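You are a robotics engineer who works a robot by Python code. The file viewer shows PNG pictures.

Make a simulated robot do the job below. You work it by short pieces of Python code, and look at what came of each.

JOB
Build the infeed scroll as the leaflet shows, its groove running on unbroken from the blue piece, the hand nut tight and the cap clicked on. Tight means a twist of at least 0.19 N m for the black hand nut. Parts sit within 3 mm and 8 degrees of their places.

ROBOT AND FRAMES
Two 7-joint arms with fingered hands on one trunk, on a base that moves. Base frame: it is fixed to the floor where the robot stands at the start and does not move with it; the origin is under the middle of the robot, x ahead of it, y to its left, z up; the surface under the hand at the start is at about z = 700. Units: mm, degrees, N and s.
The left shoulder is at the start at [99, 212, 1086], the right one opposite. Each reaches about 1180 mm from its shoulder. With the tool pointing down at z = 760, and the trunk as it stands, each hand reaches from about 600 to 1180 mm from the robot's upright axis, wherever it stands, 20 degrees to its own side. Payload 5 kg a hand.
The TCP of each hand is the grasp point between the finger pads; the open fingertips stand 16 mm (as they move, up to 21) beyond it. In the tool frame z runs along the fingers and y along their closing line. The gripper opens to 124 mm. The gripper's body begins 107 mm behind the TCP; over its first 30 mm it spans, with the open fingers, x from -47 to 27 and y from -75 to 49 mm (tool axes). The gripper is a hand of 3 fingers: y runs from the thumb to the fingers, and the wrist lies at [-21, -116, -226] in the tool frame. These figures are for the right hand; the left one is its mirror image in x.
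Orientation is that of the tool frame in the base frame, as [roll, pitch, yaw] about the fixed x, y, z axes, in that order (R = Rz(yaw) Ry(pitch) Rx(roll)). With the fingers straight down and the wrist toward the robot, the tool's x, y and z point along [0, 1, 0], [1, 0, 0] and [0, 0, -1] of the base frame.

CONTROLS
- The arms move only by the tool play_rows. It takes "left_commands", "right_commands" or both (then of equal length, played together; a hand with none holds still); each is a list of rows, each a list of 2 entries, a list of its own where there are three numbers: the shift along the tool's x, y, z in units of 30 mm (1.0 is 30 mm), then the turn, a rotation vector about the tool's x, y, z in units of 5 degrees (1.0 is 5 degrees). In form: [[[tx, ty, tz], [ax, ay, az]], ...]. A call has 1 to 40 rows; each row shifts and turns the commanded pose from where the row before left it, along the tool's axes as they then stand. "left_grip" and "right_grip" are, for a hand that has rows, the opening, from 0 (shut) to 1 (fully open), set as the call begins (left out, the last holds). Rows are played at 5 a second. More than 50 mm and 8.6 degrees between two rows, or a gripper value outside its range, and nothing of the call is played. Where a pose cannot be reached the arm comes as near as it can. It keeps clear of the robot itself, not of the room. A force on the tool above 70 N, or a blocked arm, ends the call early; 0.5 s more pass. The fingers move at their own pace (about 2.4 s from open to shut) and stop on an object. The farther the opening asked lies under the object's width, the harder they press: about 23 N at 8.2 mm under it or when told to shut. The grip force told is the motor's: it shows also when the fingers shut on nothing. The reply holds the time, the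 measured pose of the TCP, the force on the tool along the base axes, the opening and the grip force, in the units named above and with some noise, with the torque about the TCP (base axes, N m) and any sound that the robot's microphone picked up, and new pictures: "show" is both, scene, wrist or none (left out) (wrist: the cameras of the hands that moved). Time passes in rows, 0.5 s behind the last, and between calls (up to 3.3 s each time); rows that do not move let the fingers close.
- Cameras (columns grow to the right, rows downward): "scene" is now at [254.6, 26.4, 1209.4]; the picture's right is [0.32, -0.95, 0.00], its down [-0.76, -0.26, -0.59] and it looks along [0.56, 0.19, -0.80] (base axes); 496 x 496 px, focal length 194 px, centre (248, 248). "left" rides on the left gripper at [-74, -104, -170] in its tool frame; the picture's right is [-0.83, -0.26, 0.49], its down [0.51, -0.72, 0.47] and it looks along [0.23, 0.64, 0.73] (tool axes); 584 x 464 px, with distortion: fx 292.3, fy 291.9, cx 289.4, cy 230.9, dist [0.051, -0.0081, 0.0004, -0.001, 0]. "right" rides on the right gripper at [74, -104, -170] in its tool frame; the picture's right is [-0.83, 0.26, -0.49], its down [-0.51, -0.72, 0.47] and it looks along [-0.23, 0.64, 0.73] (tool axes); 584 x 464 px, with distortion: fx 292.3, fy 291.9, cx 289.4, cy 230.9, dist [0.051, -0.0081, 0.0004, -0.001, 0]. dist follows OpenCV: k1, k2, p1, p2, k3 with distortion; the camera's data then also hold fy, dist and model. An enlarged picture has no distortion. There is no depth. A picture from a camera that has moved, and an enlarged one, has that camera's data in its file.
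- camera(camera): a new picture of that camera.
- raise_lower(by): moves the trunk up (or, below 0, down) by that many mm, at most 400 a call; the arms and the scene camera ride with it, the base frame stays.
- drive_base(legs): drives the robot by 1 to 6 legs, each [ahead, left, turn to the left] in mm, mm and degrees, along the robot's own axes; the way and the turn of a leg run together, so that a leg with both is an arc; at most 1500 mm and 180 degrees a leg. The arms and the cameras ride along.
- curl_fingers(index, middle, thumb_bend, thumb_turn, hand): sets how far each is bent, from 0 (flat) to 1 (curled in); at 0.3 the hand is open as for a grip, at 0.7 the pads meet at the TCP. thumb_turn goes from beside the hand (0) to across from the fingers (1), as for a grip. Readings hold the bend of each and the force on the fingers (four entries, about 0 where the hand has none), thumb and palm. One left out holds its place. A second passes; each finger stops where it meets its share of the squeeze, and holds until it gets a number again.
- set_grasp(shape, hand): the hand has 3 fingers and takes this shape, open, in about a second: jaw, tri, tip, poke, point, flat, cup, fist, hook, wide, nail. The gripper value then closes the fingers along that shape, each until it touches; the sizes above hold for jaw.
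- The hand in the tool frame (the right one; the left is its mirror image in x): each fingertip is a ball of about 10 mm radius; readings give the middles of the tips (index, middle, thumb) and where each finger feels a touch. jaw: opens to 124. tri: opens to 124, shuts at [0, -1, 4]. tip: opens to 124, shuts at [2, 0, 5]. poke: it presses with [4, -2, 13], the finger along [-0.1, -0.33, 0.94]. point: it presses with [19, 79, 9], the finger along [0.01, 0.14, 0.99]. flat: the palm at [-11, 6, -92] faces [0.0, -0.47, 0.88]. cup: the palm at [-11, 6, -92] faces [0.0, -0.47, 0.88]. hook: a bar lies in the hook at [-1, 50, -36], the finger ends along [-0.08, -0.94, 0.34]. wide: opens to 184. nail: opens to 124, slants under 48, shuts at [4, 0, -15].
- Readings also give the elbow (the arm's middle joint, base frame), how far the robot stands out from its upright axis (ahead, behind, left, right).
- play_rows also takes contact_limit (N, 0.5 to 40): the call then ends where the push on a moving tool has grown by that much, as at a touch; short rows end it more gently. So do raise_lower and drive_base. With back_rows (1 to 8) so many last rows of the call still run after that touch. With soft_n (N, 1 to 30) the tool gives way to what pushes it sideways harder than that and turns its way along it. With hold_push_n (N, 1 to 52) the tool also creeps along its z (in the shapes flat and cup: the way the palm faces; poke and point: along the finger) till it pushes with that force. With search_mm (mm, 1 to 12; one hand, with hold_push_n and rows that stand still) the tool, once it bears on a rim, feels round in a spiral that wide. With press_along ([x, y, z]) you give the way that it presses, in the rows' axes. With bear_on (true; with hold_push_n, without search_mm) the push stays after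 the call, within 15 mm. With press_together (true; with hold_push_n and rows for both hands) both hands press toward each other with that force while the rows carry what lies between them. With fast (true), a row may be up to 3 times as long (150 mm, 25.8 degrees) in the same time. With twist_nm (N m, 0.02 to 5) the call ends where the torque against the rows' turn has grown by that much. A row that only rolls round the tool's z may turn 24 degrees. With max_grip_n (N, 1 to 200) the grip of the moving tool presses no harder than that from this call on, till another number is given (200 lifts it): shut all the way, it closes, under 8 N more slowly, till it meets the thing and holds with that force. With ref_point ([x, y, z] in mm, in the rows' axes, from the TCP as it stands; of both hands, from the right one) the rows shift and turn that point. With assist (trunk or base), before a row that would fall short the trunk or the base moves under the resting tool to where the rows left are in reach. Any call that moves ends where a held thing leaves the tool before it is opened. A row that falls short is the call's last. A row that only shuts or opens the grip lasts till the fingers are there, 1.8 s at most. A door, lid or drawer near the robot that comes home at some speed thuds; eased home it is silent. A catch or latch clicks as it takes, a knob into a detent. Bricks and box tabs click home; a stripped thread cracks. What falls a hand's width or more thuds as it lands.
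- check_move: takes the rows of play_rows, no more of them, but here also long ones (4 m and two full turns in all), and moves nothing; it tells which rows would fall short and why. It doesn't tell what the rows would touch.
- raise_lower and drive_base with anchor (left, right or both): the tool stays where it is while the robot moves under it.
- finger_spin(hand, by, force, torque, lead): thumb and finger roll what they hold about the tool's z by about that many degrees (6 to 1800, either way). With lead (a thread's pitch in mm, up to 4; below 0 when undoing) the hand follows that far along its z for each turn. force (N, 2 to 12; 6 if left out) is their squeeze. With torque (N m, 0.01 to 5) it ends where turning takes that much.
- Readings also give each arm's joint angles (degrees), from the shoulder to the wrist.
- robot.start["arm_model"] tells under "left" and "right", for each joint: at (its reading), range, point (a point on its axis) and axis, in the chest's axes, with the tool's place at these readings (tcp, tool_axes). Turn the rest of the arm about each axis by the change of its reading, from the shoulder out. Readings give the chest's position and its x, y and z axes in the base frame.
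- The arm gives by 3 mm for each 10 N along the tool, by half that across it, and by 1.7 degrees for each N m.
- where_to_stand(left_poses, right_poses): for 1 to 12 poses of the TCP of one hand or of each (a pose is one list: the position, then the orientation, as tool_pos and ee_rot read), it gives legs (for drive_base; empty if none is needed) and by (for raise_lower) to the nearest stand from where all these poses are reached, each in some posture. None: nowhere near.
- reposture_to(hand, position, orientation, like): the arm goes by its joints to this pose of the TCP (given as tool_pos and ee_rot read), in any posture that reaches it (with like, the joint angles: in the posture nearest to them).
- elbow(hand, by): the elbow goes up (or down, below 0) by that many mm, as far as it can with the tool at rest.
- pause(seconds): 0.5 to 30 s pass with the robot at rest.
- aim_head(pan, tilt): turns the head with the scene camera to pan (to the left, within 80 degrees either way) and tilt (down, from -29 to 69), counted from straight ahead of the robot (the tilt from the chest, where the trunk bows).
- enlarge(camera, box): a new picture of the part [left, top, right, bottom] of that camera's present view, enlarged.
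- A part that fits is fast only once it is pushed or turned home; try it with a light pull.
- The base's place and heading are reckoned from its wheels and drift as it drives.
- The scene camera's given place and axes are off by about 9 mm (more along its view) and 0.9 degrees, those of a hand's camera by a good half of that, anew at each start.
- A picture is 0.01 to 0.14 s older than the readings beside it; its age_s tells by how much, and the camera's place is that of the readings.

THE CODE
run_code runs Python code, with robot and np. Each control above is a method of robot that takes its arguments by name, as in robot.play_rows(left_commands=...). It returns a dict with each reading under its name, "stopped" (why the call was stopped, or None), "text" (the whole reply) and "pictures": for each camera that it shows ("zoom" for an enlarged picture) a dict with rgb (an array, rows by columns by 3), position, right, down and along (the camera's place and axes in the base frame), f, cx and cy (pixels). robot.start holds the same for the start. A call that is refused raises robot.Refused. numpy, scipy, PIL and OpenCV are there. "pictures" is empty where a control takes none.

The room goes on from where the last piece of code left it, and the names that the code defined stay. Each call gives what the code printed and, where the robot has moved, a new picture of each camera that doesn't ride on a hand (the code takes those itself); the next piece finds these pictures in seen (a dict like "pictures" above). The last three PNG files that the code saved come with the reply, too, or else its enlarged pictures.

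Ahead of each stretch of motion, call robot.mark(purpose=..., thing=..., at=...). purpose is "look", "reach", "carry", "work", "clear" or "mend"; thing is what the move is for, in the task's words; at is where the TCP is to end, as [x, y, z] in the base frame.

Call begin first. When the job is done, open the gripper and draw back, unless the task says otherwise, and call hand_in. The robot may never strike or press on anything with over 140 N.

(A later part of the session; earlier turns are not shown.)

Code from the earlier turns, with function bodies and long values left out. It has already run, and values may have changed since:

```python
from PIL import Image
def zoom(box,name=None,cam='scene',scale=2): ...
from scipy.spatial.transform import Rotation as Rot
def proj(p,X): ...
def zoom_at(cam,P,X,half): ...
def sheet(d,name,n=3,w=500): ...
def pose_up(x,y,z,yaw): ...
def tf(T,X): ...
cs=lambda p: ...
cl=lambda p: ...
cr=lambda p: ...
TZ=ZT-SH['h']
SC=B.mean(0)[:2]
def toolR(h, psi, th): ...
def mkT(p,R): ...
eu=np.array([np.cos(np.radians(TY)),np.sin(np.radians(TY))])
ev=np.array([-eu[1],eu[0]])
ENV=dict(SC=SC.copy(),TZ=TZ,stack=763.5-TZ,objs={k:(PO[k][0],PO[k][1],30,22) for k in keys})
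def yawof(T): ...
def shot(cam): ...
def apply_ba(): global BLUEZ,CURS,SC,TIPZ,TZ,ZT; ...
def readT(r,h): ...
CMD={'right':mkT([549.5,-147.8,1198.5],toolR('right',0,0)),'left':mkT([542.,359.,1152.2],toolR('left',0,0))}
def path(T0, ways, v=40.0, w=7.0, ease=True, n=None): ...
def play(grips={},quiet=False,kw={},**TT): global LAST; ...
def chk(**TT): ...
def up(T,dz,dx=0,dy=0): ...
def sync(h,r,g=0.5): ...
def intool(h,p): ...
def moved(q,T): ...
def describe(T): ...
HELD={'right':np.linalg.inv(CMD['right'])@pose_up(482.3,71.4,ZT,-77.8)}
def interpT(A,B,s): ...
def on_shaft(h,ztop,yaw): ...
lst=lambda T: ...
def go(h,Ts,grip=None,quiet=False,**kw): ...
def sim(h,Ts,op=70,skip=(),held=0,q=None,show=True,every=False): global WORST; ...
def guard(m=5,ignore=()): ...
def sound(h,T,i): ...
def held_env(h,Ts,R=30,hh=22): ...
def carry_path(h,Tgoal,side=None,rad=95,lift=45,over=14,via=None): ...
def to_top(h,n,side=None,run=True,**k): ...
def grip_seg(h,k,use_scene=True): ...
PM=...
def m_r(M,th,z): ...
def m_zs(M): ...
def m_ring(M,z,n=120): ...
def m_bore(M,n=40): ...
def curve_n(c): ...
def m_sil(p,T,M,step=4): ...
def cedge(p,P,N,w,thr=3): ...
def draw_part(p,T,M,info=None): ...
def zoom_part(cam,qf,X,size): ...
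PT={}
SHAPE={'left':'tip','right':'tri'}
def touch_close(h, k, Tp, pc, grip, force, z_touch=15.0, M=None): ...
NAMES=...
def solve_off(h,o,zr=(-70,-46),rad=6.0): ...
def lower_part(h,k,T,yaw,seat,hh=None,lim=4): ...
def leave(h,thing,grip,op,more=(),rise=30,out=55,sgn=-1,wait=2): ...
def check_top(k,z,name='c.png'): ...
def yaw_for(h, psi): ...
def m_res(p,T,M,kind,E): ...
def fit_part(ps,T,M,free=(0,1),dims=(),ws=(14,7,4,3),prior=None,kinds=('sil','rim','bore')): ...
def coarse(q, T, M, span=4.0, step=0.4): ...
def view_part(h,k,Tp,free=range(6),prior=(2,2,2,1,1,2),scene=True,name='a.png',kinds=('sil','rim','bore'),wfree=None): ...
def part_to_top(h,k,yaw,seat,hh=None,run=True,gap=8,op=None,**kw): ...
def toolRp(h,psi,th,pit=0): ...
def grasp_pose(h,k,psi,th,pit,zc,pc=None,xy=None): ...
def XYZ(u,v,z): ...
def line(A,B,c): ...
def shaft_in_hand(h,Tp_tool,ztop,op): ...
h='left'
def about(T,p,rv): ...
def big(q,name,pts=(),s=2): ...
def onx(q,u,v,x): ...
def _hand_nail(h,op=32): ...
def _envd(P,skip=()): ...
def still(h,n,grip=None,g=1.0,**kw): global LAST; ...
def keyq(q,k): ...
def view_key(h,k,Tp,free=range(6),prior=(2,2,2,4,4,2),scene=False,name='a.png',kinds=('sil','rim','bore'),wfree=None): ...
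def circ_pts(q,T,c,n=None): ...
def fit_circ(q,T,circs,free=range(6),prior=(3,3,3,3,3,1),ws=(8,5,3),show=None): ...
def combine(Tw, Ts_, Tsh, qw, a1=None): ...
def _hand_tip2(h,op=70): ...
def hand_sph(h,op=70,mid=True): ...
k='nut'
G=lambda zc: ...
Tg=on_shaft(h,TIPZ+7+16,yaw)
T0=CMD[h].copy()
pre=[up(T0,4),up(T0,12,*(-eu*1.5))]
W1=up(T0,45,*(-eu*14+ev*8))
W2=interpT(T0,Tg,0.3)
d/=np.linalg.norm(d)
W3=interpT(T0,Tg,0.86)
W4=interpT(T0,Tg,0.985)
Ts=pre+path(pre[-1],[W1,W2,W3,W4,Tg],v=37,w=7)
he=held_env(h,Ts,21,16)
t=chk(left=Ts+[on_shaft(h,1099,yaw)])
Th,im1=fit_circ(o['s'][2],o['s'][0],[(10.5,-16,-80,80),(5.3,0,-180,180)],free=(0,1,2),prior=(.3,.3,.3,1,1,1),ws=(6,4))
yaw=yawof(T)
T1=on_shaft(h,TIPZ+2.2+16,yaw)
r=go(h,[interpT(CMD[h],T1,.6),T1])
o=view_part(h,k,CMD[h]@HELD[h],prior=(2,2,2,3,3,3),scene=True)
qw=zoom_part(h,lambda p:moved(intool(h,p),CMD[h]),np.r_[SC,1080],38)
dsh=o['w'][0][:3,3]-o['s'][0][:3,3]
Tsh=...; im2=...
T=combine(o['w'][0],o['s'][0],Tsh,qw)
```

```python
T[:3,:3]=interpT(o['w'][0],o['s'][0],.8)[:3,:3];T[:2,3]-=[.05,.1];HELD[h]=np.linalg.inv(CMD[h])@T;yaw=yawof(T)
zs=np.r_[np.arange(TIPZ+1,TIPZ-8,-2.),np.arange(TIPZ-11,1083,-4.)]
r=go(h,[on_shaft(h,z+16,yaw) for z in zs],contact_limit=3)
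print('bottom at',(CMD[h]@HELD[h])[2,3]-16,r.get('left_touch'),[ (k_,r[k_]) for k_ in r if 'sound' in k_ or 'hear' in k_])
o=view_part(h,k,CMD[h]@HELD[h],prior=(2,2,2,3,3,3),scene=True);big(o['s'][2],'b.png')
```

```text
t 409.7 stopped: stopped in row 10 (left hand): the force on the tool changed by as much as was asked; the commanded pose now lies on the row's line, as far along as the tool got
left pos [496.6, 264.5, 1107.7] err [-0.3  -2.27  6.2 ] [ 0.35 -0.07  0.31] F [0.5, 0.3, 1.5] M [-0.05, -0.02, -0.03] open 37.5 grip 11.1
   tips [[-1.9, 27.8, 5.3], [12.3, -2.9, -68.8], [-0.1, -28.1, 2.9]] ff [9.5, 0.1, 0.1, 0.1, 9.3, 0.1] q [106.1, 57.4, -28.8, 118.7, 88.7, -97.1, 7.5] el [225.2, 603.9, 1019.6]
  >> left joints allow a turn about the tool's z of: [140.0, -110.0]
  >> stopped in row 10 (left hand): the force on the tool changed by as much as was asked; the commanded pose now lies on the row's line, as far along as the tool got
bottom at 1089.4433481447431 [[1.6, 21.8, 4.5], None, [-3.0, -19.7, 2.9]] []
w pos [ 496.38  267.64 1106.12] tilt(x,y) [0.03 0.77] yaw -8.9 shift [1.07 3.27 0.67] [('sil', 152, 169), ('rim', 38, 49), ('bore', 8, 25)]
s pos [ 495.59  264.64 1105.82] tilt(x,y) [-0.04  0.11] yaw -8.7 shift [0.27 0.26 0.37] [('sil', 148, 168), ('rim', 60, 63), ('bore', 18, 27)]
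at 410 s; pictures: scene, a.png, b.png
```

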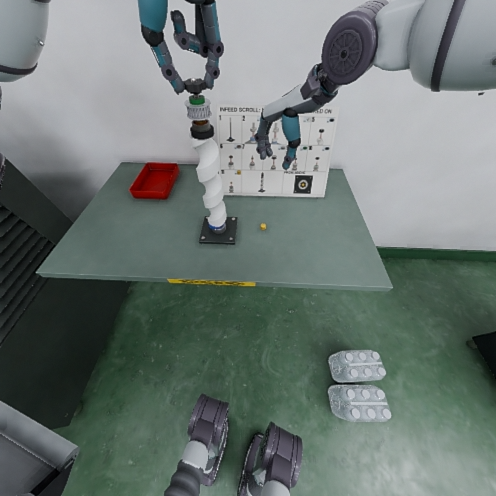

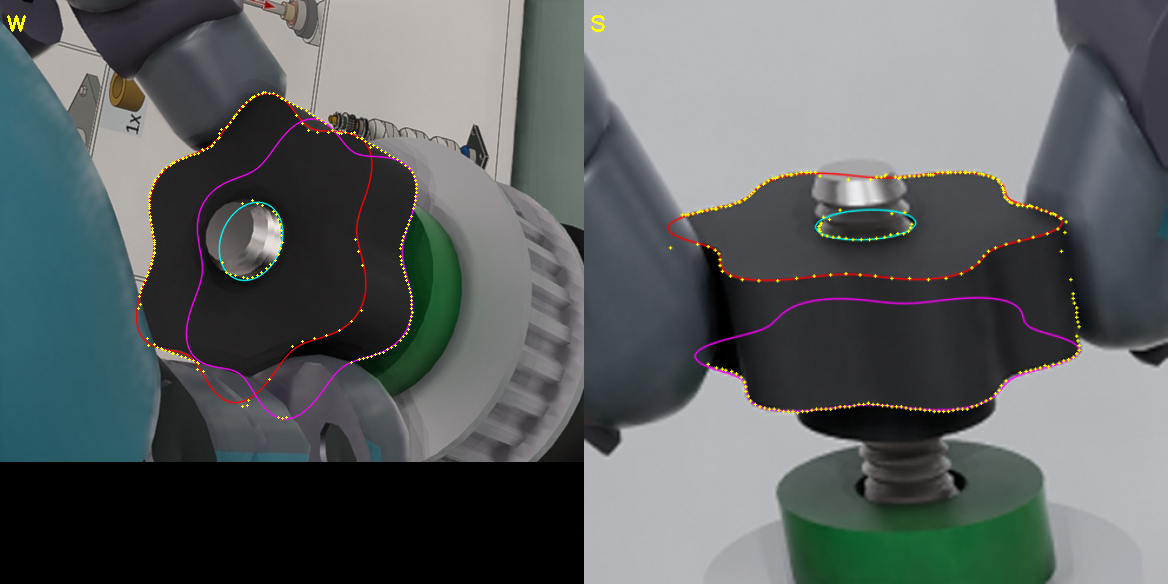

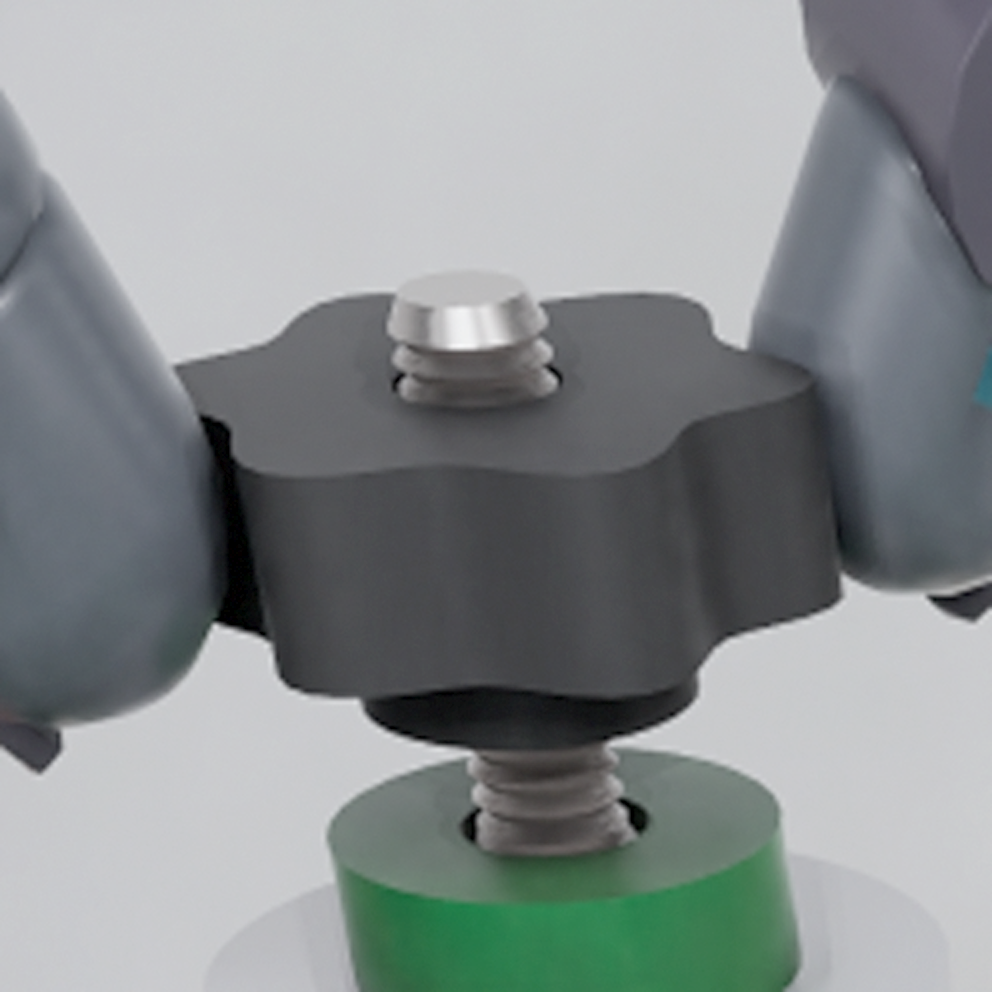

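```python
def nut_now(guess,name='a.png'):
    M=PM['nut'];q=zoom_part('scene',cs,np.r_[SC,guess-8],36);best=None
    for dz in (-1.2,0,1.2):
      for y0 in (-20,0,20):
        T0=pose_up(495.6,264.65,guess+dz,y0)
        T,_,i=fit_part([q],T0,M,free=(2,5),prior=None,kinds=('sil','rim'),ws=(10,6,3))
        if best is None or i['n']>best[1]['n']: best=(T,i)
    T,_,i=fit_part([q],best[0],M,free=range(6),prior=(.3,.3,2,1,1,5),kinds=('sil','rim'),ws=(4,3))
    print('nut',describe(T),'gap %.2f'%(T[2,3]-16-1082.8),i['each']);sheet({'seen':q['rgb'],'fit':draw_part(q,T,M,i)},name,2,600);return T
robot.mark(purpose='work',thing=NAMES[k],at=lst(up(CMD[h],-7)))
r=robot.finger_spin(hand=h,by=360,force=6,lead=2,torque=0.12);LAST=r;print(r['text'][:1500])
Tn=nut_now(1104.5)
```

```text
time_s: 432.1
left_tool_pos: [497.0, 266.3, 1103.6]
left_ee_rot: [178.9, -5.8, 45.4]
left_force: [-0.7, -0.2, -0.6]
left_torque: [0.02, 0.01, -0.03]
left_opening: 46.5
left_grip_force: 0.1
left_shape: tip
left_bend: [0.55, 0.95, 0.54, 1.0]
left_finger forces: [0.0, 0.1, 0.0, 0.1, 0.0, 0.1]
left_fingertips: [[-2.6, 31.4, 4.3], [11.6, -3.8, -60.3], [1.8, -32.1, 2.4]]
left_joint angles: [105.8, 57.5, -28.8, 118.7, 88.6, -96.9, 7.4]
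left_elbow: [221.7, 607.1, 1017.7]
right_tool_pos: [610.9, 120.3, 929.6]
right_ee_rot: [179.8, 0.2, 149.9]
right_force: [0.1, -0.4, 0.7]
right_torque: [0.0, -0.03, 0.0]
right_opening: 51.0
right_grip_force: 0.0
right_shape: tri
right_bend: [0.53, 0.53, 0.55, 1.0]
right_finger forces: [0.1, 0.1, 0.1, 0.0, 0.1, 0.1]
right_fingertips: [[11.9, 35.6, 4.8], [-13.3, 35.5, 5.4], [-0.6, -36.9, 3.4]]
right_joint angles: [151.5, 23.6, -114.5, 98.8, 104.3, -37.2, 11.6]
right_elbow: [374.0, -373.3, 1265.4]
trunk travel left (down, up): [-274.0, 290.0]
robot x, y, heading: [-143.6, -1.2, 0.2]
stands out: [813.0, 297.0, 703.0, 460.0]
chest position: [-58.2, 0.1, 1096.7]
chest axes: [[0.8068, 0.0001, -0.5908], [-0.0001, 1.0, 0.0], [0.5908, 0.0001, 0.8068]]
head pan, tilt: [19.0, 53.5]
fingers rolled: 359.0
strokes: 11
nut pos [ 495.44  264.63 1103.64] tilt(x,y) [-0.04  0.12] yaw 10.9 gap 4.84 [('sil', 170, 191), ('rim', 66, 68)]
at 432 s; pictures: scene, a.png
```

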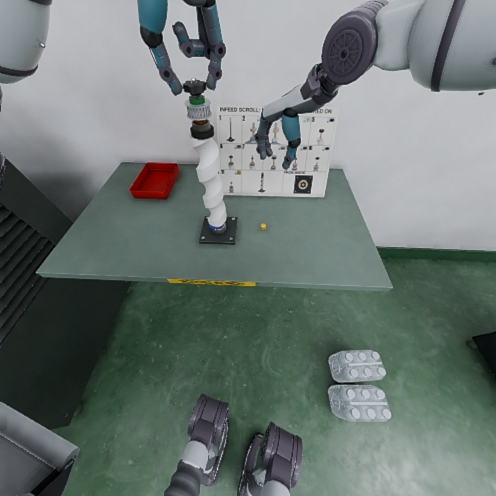

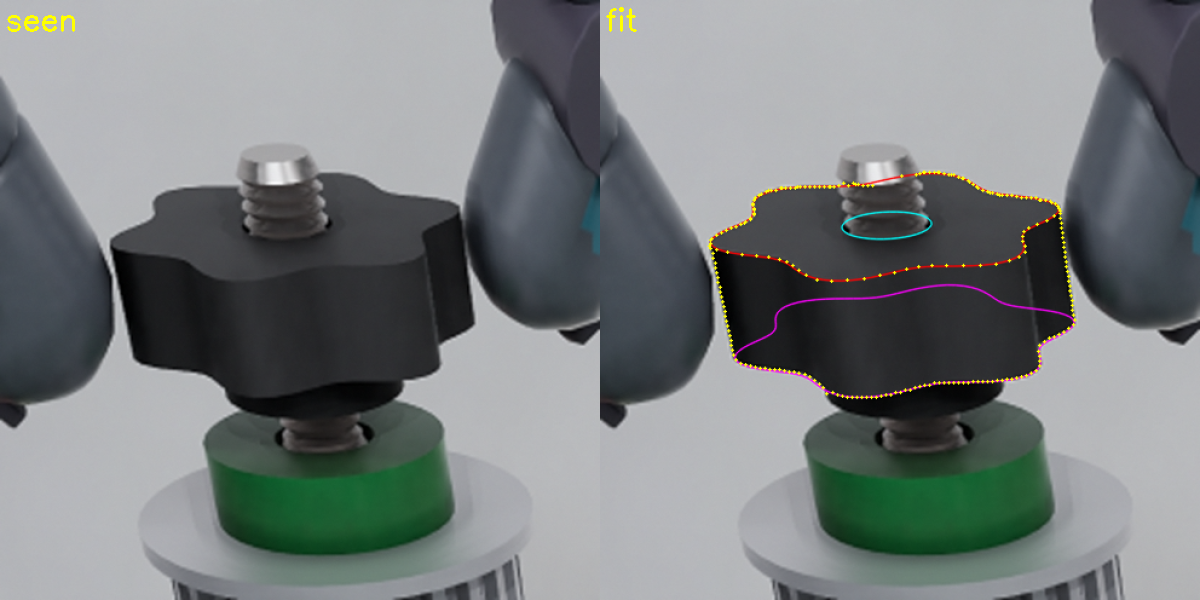

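```python
r=robot.finger_spin(hand=h,by=960,force=6,lead=2,torque=0.1);LAST=r
print(r['stopped']);print('\n'.join(l for l in r['text'].split('\n') if not l.startswith('right')))
Tn=nut_now(1099.5)
```

```text
the twist at the wrist rose to the torque asked for
time_s: 468.3
left_tool_pos: [497.1, 265.3, 1101.0]
left_ee_rot: [178.8, -5.8, 45.3]
left_force: [-0.2, 0.1, -0.8]
left_mean force: [1.0, -0.83, 0.07]
left_torque: [0.01, 0.0, -0.02]
left_opening: 25.2
left_grip_force: 0.0
left_shape: tip
left_bend: [0.59, 0.95, 0.65, 1.0]
left_finger forces: [0.0, 0.1, 0.0, 0.0, 0.1, 0.0]
left_fingertips: [[-12.7, 25.7, 6.3], [11.4, -4.4, -60.2], [11.9, -27.2, 4.0]]
left_joint angles: [105.2, 57.7, -28.7, 118.9, 88.6, -96.4, 7.0]
left_elbow: [220.5, 605.7, 1019.2]
trunk travel left (down, up): [-274.0, 290.0]
robot x, y, heading: [-143.6, -1.2, 0.2]
stands out: [813.0, 297.0, 704.0, 460.0]
chest position: [-58.3, 0.1, 1096.7]
chest axes: [[0.8068, 0.0001, -0.5908], [-0.0001, 1.0, 0.0], [0.5908, 0.0001, 0.8068]]
head pan, tilt: [19.0, 53.5]
fingers rolled: 621.0
strokes: 17
stopped: the twist at the wrist rose to the torque asked for
nut pos [ 495.75  264.56 1099.77] tilt(x,y) [-0.03 -0.01] yaw -4.9 gap 0.97 [('sil', 144, 167), ('rim', 60, 66)]
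at 469 s; pictures: scene, a.png
```

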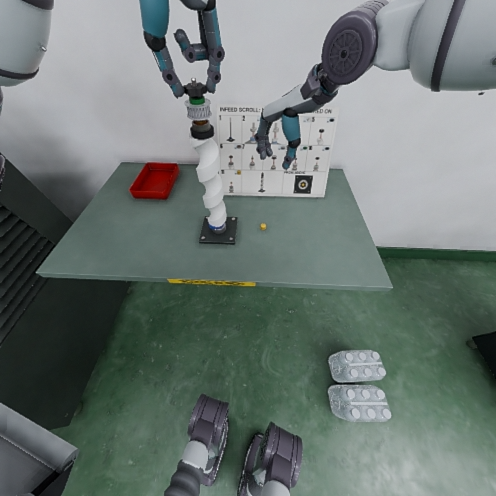

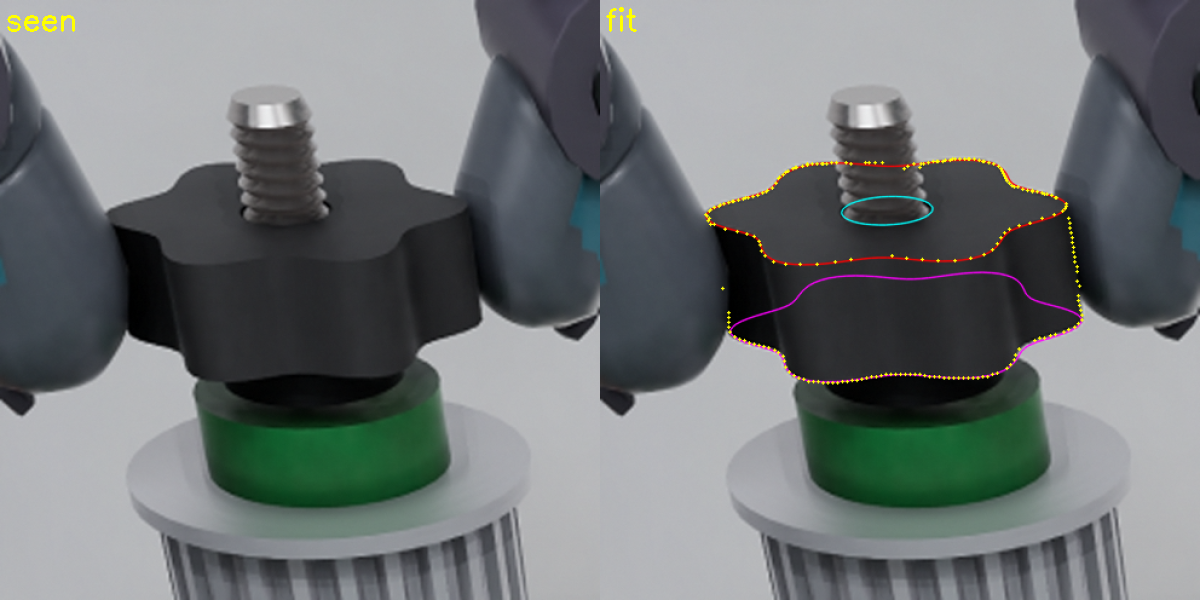

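```python
r=robot.finger_spin(hand=h,by=360,force=12,lead=2,torque=0.26);LAST=r
print(r['stopped']);print('\n'.join(l for l in r['text'].split('\n') if not l.startswith('right')))
Tn=nut_now(1099.0)
```

```text
the twist at the wrist rose to the torque asked for
time_s: 500.6
left_tool_pos: [498.6, 266.3, 1102.7]
left_ee_rot: [176.6, -5.8, 63.4]
left_force: [-0.3, 0.4, 0.2]
left_mean force: [-0.02, 0.13, 0.06]
left_torque: [0.0, 0.0, 0.01]
left_opening: 46.7
left_grip_force: 0.1
left_shape: tip
left_bend: [0.54, 0.93, 0.55, 1.0]
left_finger forces: [0.1, 0.1, 0.0, 0.0, 0.1, 0.0]
left_fingertips: [[-0.7, 32.8, 5.2], [13.2, -3.7, -56.8], [0.2, -34.9, 3.9]]
left_joint angles: [106.6, 58.3, -30.3, 123.8, 78.6, -99.0, 25.0]
left_elbow: [220.1, 607.6, 1023.1]
trunk travel left (down, up): [-274.0, 290.0]
robot x, y, heading: [-143.6, -1.2, 0.2]
stands out: [813.0, 297.0, 706.0, 460.0]
chest position: [-58.3, 0.1, 1096.7]
chest axes: [[0.8068, 0.0001, -0.5908], [-0.0001, 1.0, 0.0], [0.5908, 0.0001, 0.8068]]
head pan, tilt: [19.0, 53.5]
fingers rolled: 223.0
strokes: 8
stopped: the twist at the wrist rose to the torque asked for
nut pos [ 495.52  264.54 1099.82] tilt(x,y) [-0.03  0.1 ] yaw -8.7 gap 1.02 [('sil', 157, 185), ('rim', 63, 70)]
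at 501 s; pictures: scene, a.png
```

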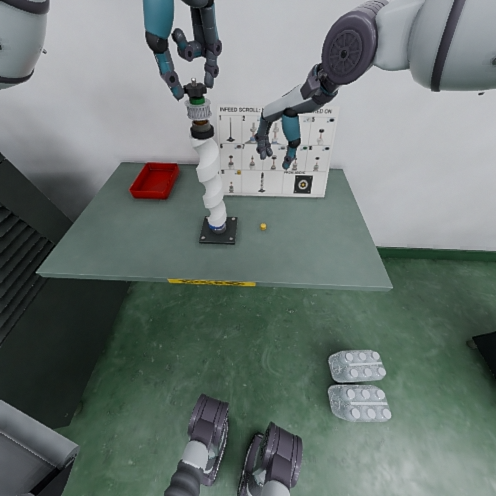

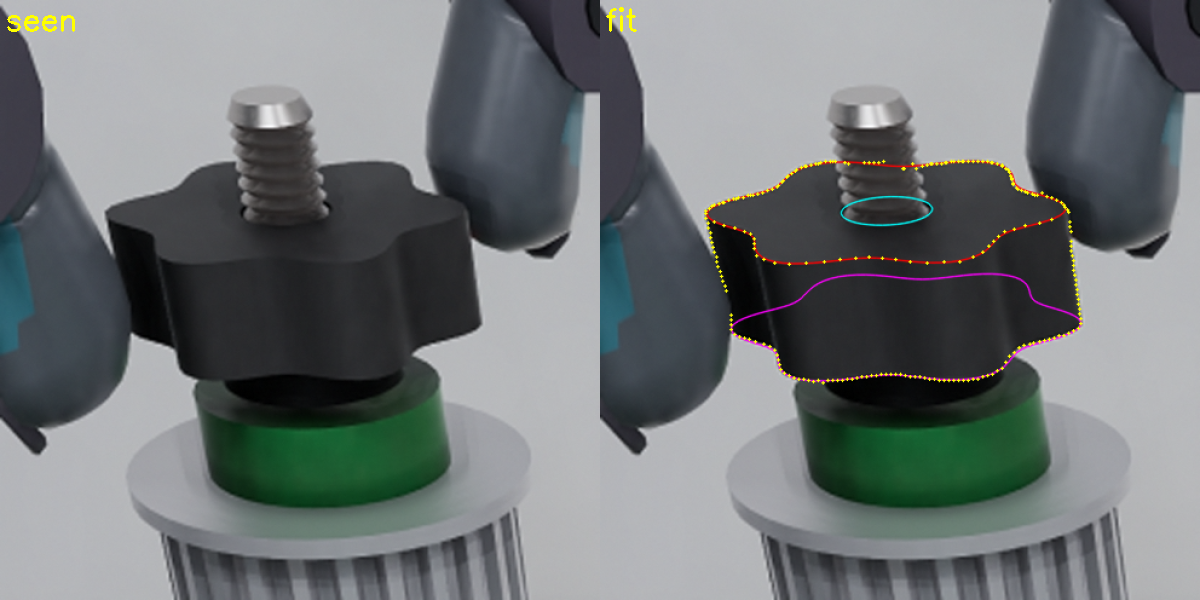

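```python
CMD[h]=readT(r,h).copy()
o=view_part(h,k,pose_up(496,264.5,1100,-8.7),prior=(3,3,3,2,2,2),scene=False,kinds=('sil','rim'))
Hn=np.linalg.inv(CMD[h])@o['w'][0];print(np.round(Hn,2));print(np.round(tf(CMD[h],np.array(r['left_fingertips'])),1))
```

```text
w pos [ 496.38  265.8  1098.88] tilt(x,y) [0.01 0.25] yaw -9.0 shift [ 0.38  1.3  -1.12] [('sil', 186, 210), ('rim', 44, 58)]
[[ 0.3   0.95  0.11 -1.82]
 [ 0.95 -0.31  0.06 -1.97]
 [ 0.09  0.08 -0.99  3.55]
 [ 0.    0.    0.    1.  ]]
[[ 528.   251.2 1099.4]
 [ 495.6  276.1 1160.2]
 [ 468.   282.5 1096.8]]
at 501 s; pictures: a.png
```

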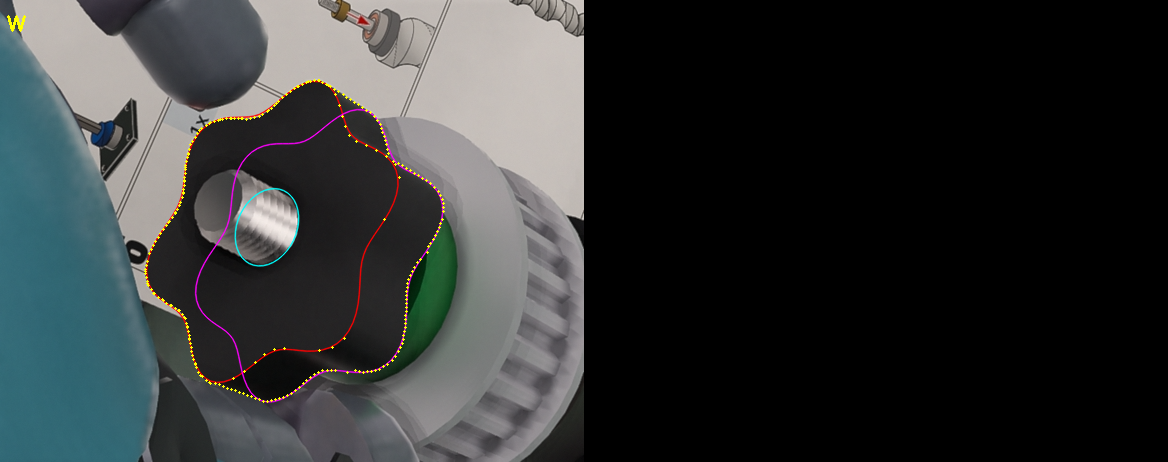

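```python
cN=o['w'][0][:3,3]+[0.3,0.1,-5.3];R_=toolRp(h,-27,0,-1.3);pc=np.array([-0.7,-1.2,4.2]);T1=mkT(cN-R_@pc,R_)
robot.mark(purpose='work',thing=NAMES[k],at=lst(T1))
r=go(h,[interpT(CMD[h],T1,.55),T1]);assert not r['stopped']
r=go(h,[T1]*5,0,max_grip_n=200);print(r.get('left_touch'))
def turn(T,c,deg):
    D=np.eye(4);D[:3,:3]=Rot.from_euler('z',deg,degrees=True).as_matrix();D[:3,3]=c-D[:3,:3]@c;return D@T
def stopturn(h,r,Ts):
    M=readT(r,h);e=[np.degrees(Rot.from_matrix(M[:3,:3].T@T[:3,:3]).magnitude()) for T in Ts];return int(np.argmin(e))
if r['left_grip_force']>15:
    Ts=[turn(T1,cN,-1.5*i) for i in range(1,25)]
    r=play(kw=dict(twist_nm=0.24),left=Ts)
    i=stopturn(h,r,Ts);CMD[h]=Ts[i].copy();print('turned about',1.5*(i+1),r['left_torque'],r['left_force'],r.get('left_touch'))
    print([l for l in r['text'].split('\n') if 'sound' in l or 'hear' in l or 'crack' in l])
Tn=nut_now(1099.5)
```

```text
t 501.4 stopped: None
left pos [497.5, 265.8, 1098.9] err [-0.48 -0.22  1.1 ] [-0.31 -0.18 -0.1 ] F [-0.5, 0.3, 0.6] M [-0.05, 0.02, 0.0] open 47.0 grip 0.0
   tips [[-0.7, 32.8, 5.2], [13.2, -3.7, -56.8], [0.2, -34.9, 3.9]] ff [0.0, 0.0, 0.1, 0.1, 0.0, 0.0] q [104.9, 58.4, -28.9, 121.2, 83.1, -98.2, 25.7] el [217.0, 611.3, 1019.0]
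  >> left joints allow a turn about the tool's z of: [160.0, -100.0]
t 503.3 stopped: None
left pos [497.1, 267.3, 1098.0] err [-0.88  1.28  0.2 ] [-0.18 -0.13  0.2 ] F [0.1, 0.3, 0.7] M [0.01, 0.01, 0.17] open 33.4 grip 23.1
   tips [[-1.3, 26.6, 4.8], [12.2, -4.0, -69.0], [-0.8, -26.0, 2.9]] ff [20.0, 0.1, 0.0, 0.1, 19.4, 0.0] q [104.9, 58.4, -28.9, 121.3, 82.9, -98.2, 25.9] el [217.0, 611.3, 1019.0]
  >> left joints allow a turn about the tool's z of: [160.0, -100.0]
[[-4.0, 19.3, 4.4], None, [1.3, -19.0, 2.7]]
t 504.9 stopped: stopped in row 5 (left hand): the torque grew by the amount asked; the commanded pose is now the measured one
left pos [496.6, 267.6, 1096.3] err [-1.21  2.37 -1.5 ] [-0.07  0.07 31.2 ] F [0.1, 1.8, 0.3] M [-0.01, 0.0, 0.39] open 33.9 grip 22.7
   tips [[-1.8, 25.6, 5.2], [11.8, -2.1, -71.0], [-4.3, -27.2, 2.8]] ff [22.1, 0.0, 0.1, 0.0, 22.0, 0.1] q [104.3, 58.2, -28.2, 119.8, 85.5, -97.4, 20.8] el [217.6, 610.7, 1012.7]
  >> left joints allow a turn about the tool's z of: [150.0, -100.0]
  >> stopped in row 5 (left hand): the torque grew by the amount asked; the commanded pose is now the measured one
turned about 4.5 [-0.01, 0.0, 0.39] [0.1, 1.8, 0.3] [[-3.4, 19.8, 5.1], None, [-1.5, -20.0, 3.9]]
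[]
nut pos [ 495.62  264.85 1099.71] tilt(x,y) [-0.09  0.19] yaw -8.8 gap 0.91 [('sil', 125, 136), ('rim', 53, 58)]
at 505 s; pictures: scene, a.png
```

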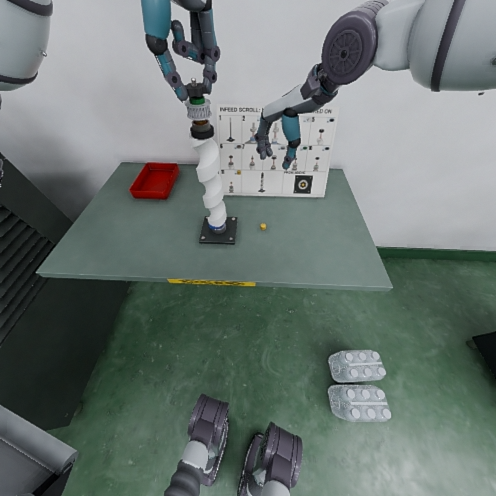

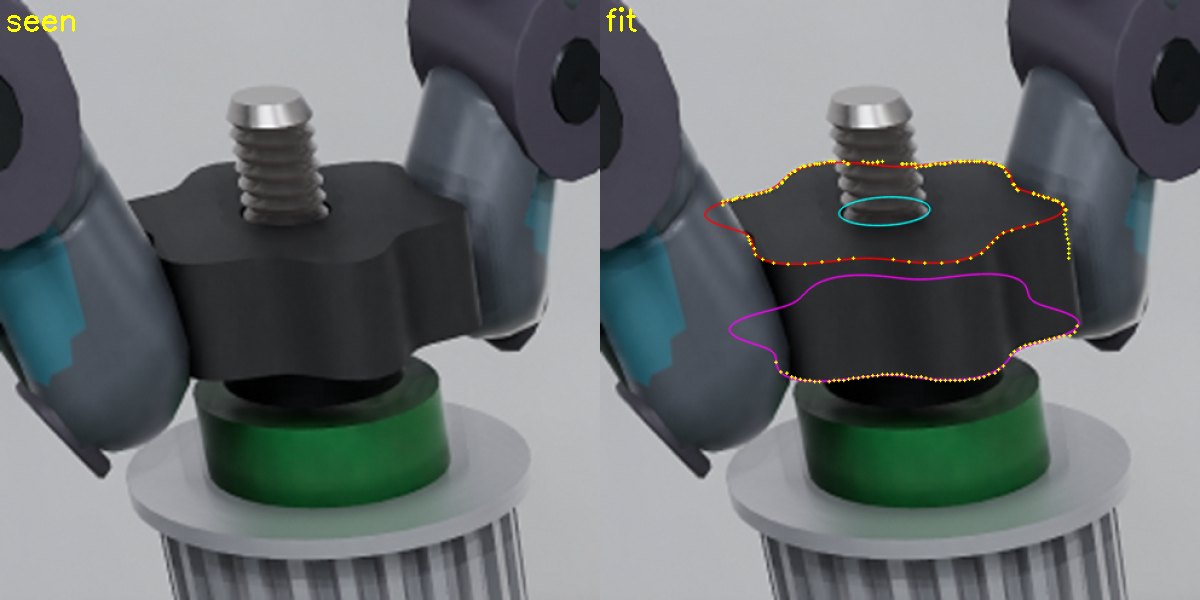

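```python
CMD[h]=readT(r,h).copy();STK=1099.8;ENV['stack']=1075-TZ
T0=CMD[h].copy();x=T0[:3,0][:2]/np.linalg.norm(T0[:3,0][:2])
Tm=mkT([575,500,1030],toolR(h,-45,0))
Ts=[T0]*2+path(T0,[up(T0,14,*(x*5)),up(T0,24,*(x*62)),Tm],v=36);sim(h,Ts,op=52);guard(4)
assert chk(left=Ts).startswith('every')
robot.mark(purpose='clear',thing=NAMES[k],at=lst(Tm))
r=go(h,Ts,54/124);assert not r['stopped'];sync(h,r,0.6)
ENV['stack']=STK-TZ
Tn=nut_now(1099.8)
print(describe(PT['cap']))
q=zoom_part('scene',cs,PT['cap'][:3,3]-[0,0,7],22);qr=zoom_part('right',cr,PT['cap'][:3,3]-[0,0,7],22)
sheet({'s':q['rgb'],'r':qr['rgb']},'b.png',2,700)
```

```text
left 12 rows; margin 18 q [103  72 -39  92 101 -86 -26] [(6, ('stack', 'tip'), 0), (14, ('shaft', 'hand'), 0), (16, ('shaft', 'tip'), 2), (99, ('table', 'tip'), 0), (122, ('stack', 'hand'), 8)]
every row is in reach
left fingertips at the last pose, as now bent (base frame): [[595.0, 479.0, 1026.0], [584.0, 509.0, 1102.0], [556.0, 515.0, 1028.0]]
t 508.8 stopped: None
left pos [577.6, 500.1, 1032.8] err [2.6 0.1 2.8] [-0.35 -0.07 -0.7 ] F [-0.2, 0.1, -0.5] M [-0.01, -0.01, -0.02] open 54.5 grip 0.0
   tips [[0.1, 36.6, 4.9], [12.2, -3.6, -57.2], [-0.9, -38.1, 3.0]] ff [0.1, 0.0, 0.0, 0.0, 0.0, 0.1] q [93.9, 65.8, -22.7, 91.0, 94.5, -93.8, -26.0] el [152.0, 643.2, 999.5]
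  >> left joints allow a turn about the tool's z of: [110.0, -170.0]
nut pos [ 495.5   264.52 1099.76] tilt(x,y) [-0.   -0.01] yaw -8.3 gap 0.96 [('sil', 166, 188), ('rim', 66, 70)]
pos [557.08 124.33 715.01] tilt(x,y) [0. 0.] yaw 0.0
at 509 s; pictures: scene, a.png, b.png
```

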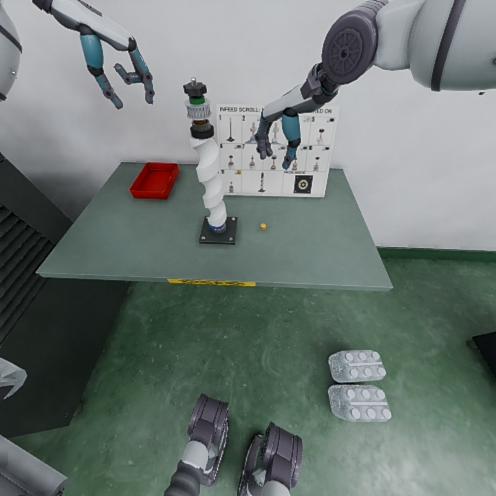

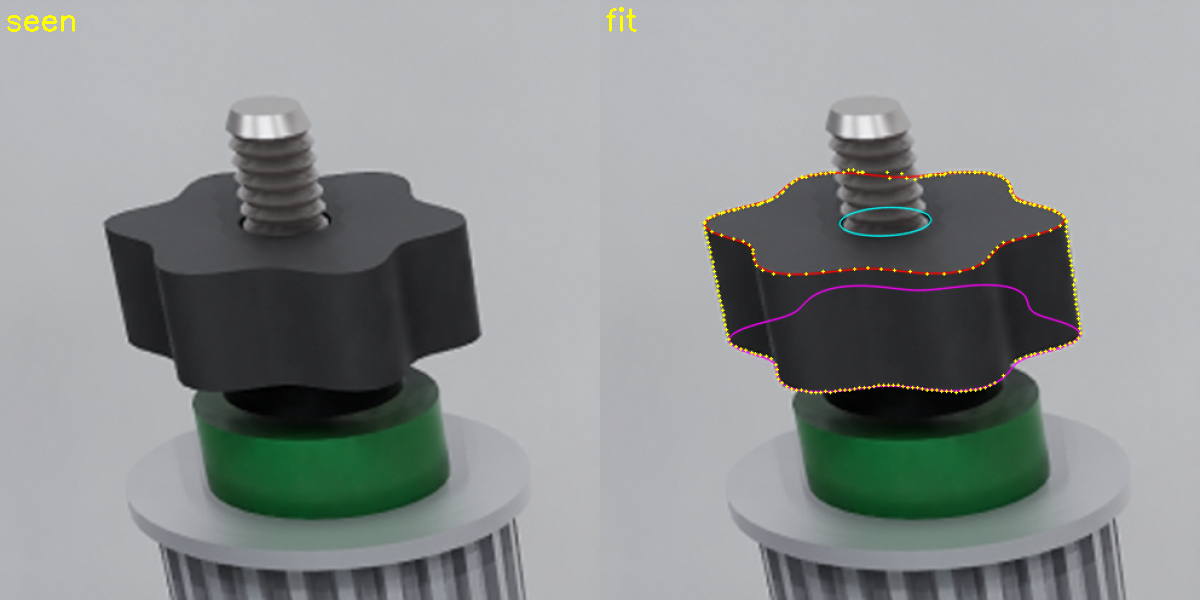

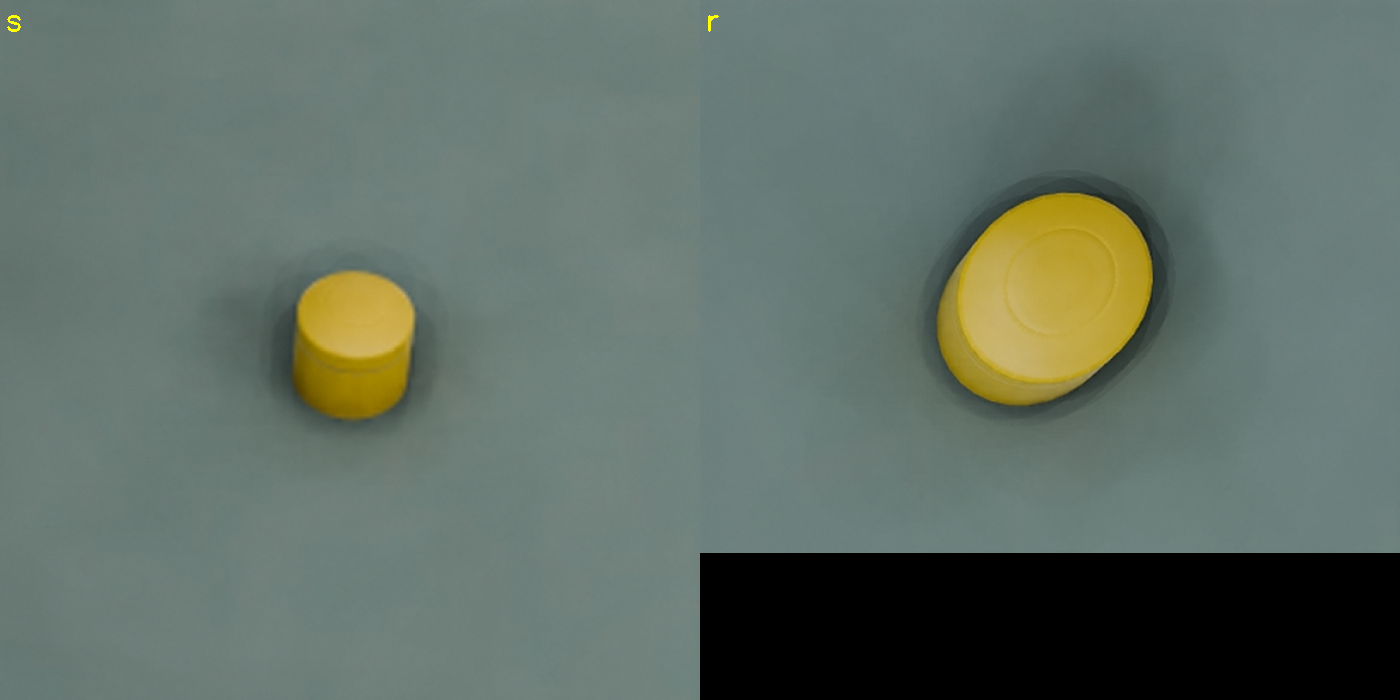

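```python
k='cap';h='right'
qs1,qr1=keyq(q,k),keyq(qr,k)
for nm,qq in (('s',qs1),('r',qr1)):
    T0=coarse(qq,PT[k],PM[k]);T_,M_,i=fit_part([qq],T0,PM[k],free=(0,1),dims=('R',),kinds=('sil',),ws=(8,5,3));print(nm,describe(T_),M_,i['each'])
for hh in (13,14,15,16):
    M0=dict(R=8.8,h=hh,b=0);T0=pose_up(*PT[k][:2,3],TZ+hh,0)
    T_,M_,i=fit_part([qs1],coarse(qs1,T0,M0),M0,free=(0,1),dims=('R',),kinds=('sil',),ws=(8,5,3));print(hh,describe(T_),M_,i['each'],np.std(i['rs'][0]).round(3))
    T_,M_,i=fit_part([qr1],coarse(qr1,T0,M0),M0,free=(0,1),dims=('R',),kinds=('sil',),ws=(8,5,3));print('  r',describe(T_),M_,i['each'],np.std(i['rs'][0]).round(3))
pl=cl(shot('left'));ql=zoom_at('left',pl,PT[k][:3,3],24);print(proj(pl,np.r_[SC,1110]),proj(pl,PT[k][:3,3]))
Image.fromarray(pl['rgb']).resize((1168,928),Image.LANCZOS).save('a.png')
if ql is not None: big(ql,'b.png')
```

```text
s pos [556.7  124.34 715.01] tilt(x,y) [0. 0.] yaw 0.0 {'R': np.float64(8.857180501439878), 'h': 14.5, 'b': 0} [('sil', 66, 74)]
r pos [556.54 122.48 715.01] tilt(x,y) [0. 0.] yaw 0.0 {'R': np.float64(8.992357721040365), 'h': 14.5, 'b': 0} [('sil', 123, 123)]
13 pos [557.04 124.34 713.51] tilt(x,y) [0. 0.] yaw 0.0 {'R': np.float64(9.044728847923338), 'h': 13, 'b': 0} [('sil', 52, 71)] 0.249
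  r pos [556.67 122.62 713.51] tilt(x,y) [0. 0.] yaw 0.0 {'R': np.float64(9.123819862389459), 'h': 13, 'b': 0} [('sil', 121, 123)] 0.055
14 pos [556.95 124.34 714.51] tilt(x,y) [0. 0.] yaw 0.0 {'R': np.float64(8.992727749172662), 'h': 14, 'b': 0} [('sil', 74, 74)] 0.067
  r pos [556.59 122.53 714.51] tilt(x,y) [0. 0.] yaw 0.0 {'R': np.float64(9.038158521774426), 'h': 14, 'b': 0} [('sil', 123, 123)] 0.041
15 pos [556.4  124.45 715.51] tilt(x,y) [0. 0.] yaw 0.0 {'R': np.float64(8.6916169619295), 'h': 15, 'b': 0} [('sil', 50, 68)] 0.2
  r pos [556.5  122.44 715.51] tilt(x,y) [0. 0.] yaw 0.0 {'R': np.float64(8.952784383204877), 'h': 15, 'b': 0} [('sil', 123, 123)] 0.054
16 pos [555.18 124.   716.51] tilt(x,y) [0. 0.] yaw 0.0 {'R': np.float64(8.942905714787344), 'h': 16, 'b': 0} [('sil', 52, 54)] 0.098
  r pos [556.41 122.36 716.51] tilt(x,y) [0. 0.] yaw 0.0 {'R': np.float64(8.862936967195987), 'h': 16, 'b': 0} [('sil', 118, 123)] 0.084
[[ 497.04 -106.23]] [[464.77 160.46]]
at 509 s; pictures: a.png, b.png
```

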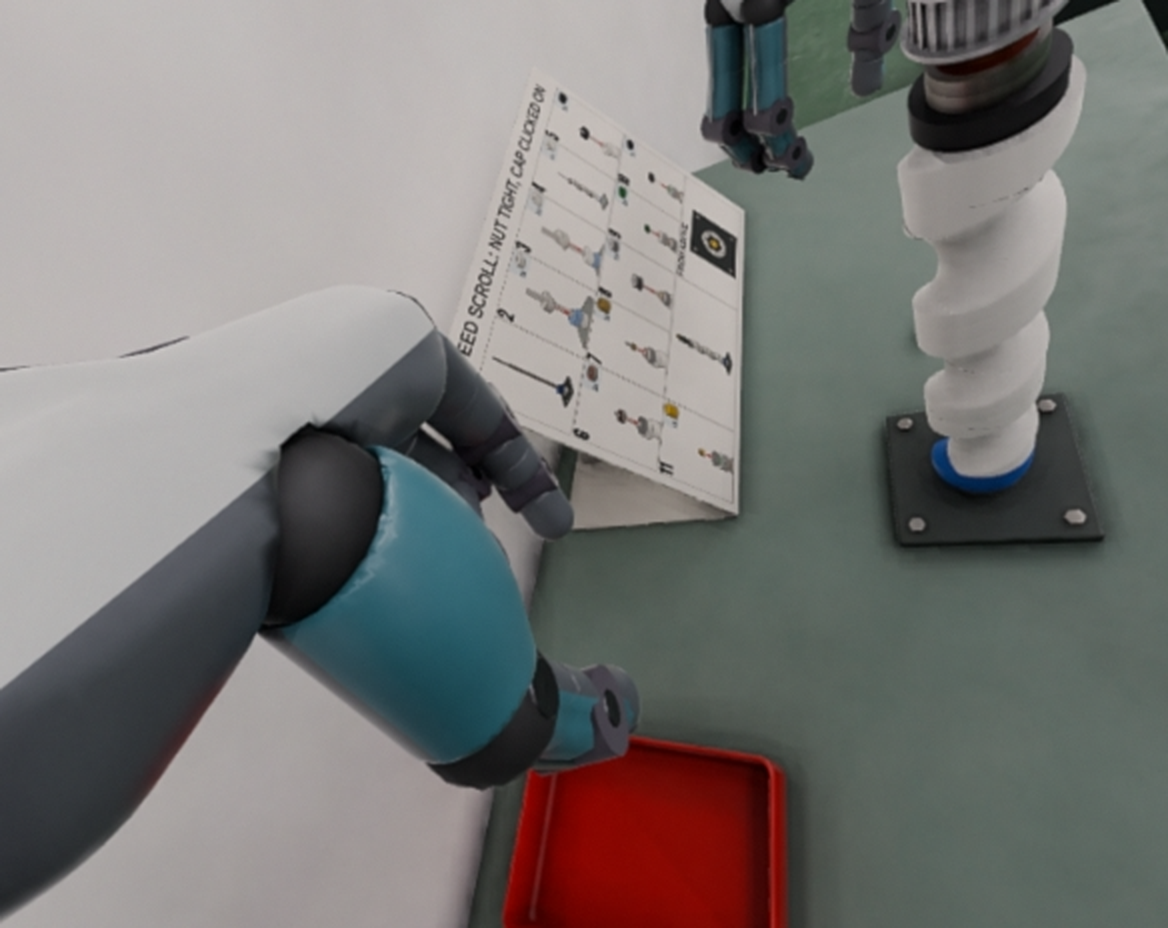

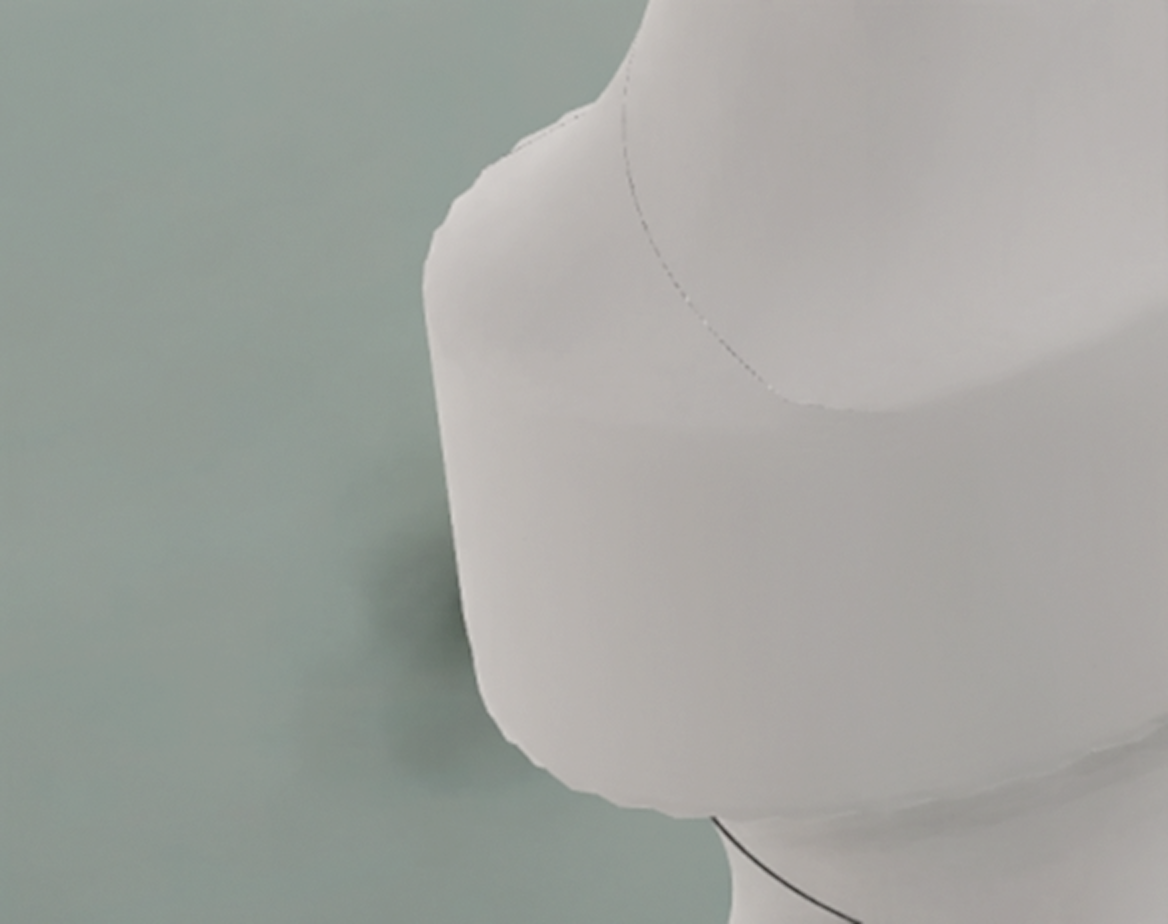

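```python
PM[k]=dict(R=9.0,h=14,b=0);PT[k]=pose_up(556.95,124.34,TZ+14,0);h='right'
pcn=np.array([3.6,-1.2,-15.])
Tg=grasp_pose(h,k,80,0,-1,11.5,pc=pcn);pre=up(Tg,32)
sync(h,LAST,0.5);W=interpT(CMD[h],pre,.85);W[:3,3]=pre[:3,3]+[8,-2,50]
Ts=path(CMD[h],[W,pre],v=26);SHAPE[h]='tip';sim(h,Ts[:5],op=113);guard(8);sim(h,Ts,op=70);SHAPE[h]='nail';sim(h,[pre,Tg],op=28,skip=('cap',));guard(8)
assert chk(right=Ts+[Tg]).startswith('every')
robot.mark(purpose='reach',thing=NAMES[k],at=lst(Tg))
r=robot.set_grasp(shape='nail',hand=h);LAST=r
r=go(h,Ts,28/124,max_grip_n=200);sync(h,r,0.5)
o=view_key(h,k,PT[k],free=(0,1),prior=None,scene=True,kinds=('sil',))
pl=zoom([218,200,394,340],cam='right');big(moved(intool(h,pl),CMD[h]),'b.png')
```

```text
right 5 rows; margin 21 q [ 132   27 -102  100   93  -43    0] [(80, ('stack', 'hand'), 4), (99, ('table', 'tip'), 0), (100, ('shaft', 'hand'), 4)]
right 10 rows; margin 21 q [118  28 -96  99  88 -44 -11] [(25, ('cap', 'tip'), 9), (40, ('plate', 'tip'), 9), (46, ('table', 'hand'), 9), (73, ('stack', 'hand'), 7), (99, ('table', 'tip'), 0)]
right 2 rows; margin 33 q [ 128   24 -112   98   97  -31  -12] [(20, ('table', 'hand'), 1), (37, ('plate', 'hand'), 1), (46, ('plate', 'tip'), 1), (64, ('stack', 'hand'), 0)]
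every row is in reach
right fingertips at the last pose, as now bent (base frame): [[555.0, 163.0, 693.0], [580.0, 159.0, 693.0], [554.0, 89.0, 694.0]]
t 512.3 stopped: None
right pos [560.8, 124.8, 729.9] err [ 0.05 -0.35  0.87] [-0.13 -0.18 -0.4 ] F [-0.2, 0.3, 0.5] M [0.0, -0.03, -0.01] open 31.5 grip 0.1
   tips [[4.3, 23.9, -15.7], [-13.2, -3.8, -57.1], [2.7, -26.0, -16.4]] ff [0.1, 0.0, 0.0, 0.0, 0.0, 0.0] q [133.0, 23.7, -115.5, 98.9, 101.1, -29.2, -12.2] el [407.6, -374.3, 1127.7]
  >> right joints allow a turn about the tool's z of: [0.0, -160.0]
w pos [557.66 121.58 714.51] tilt(x,y) [0. 0.] yaw 0.0 shift [ 0.71 -2.76  0.  ] [('sil', 124, 127)]
s pos [556.99 124.34 714.51] tilt(x,y) [0. 0.] yaw 0.0 shift [ 0.04 -0.    0.  ] [('sil', 73, 74)]
at 512 s; pictures: scene, a.png, b.png
```

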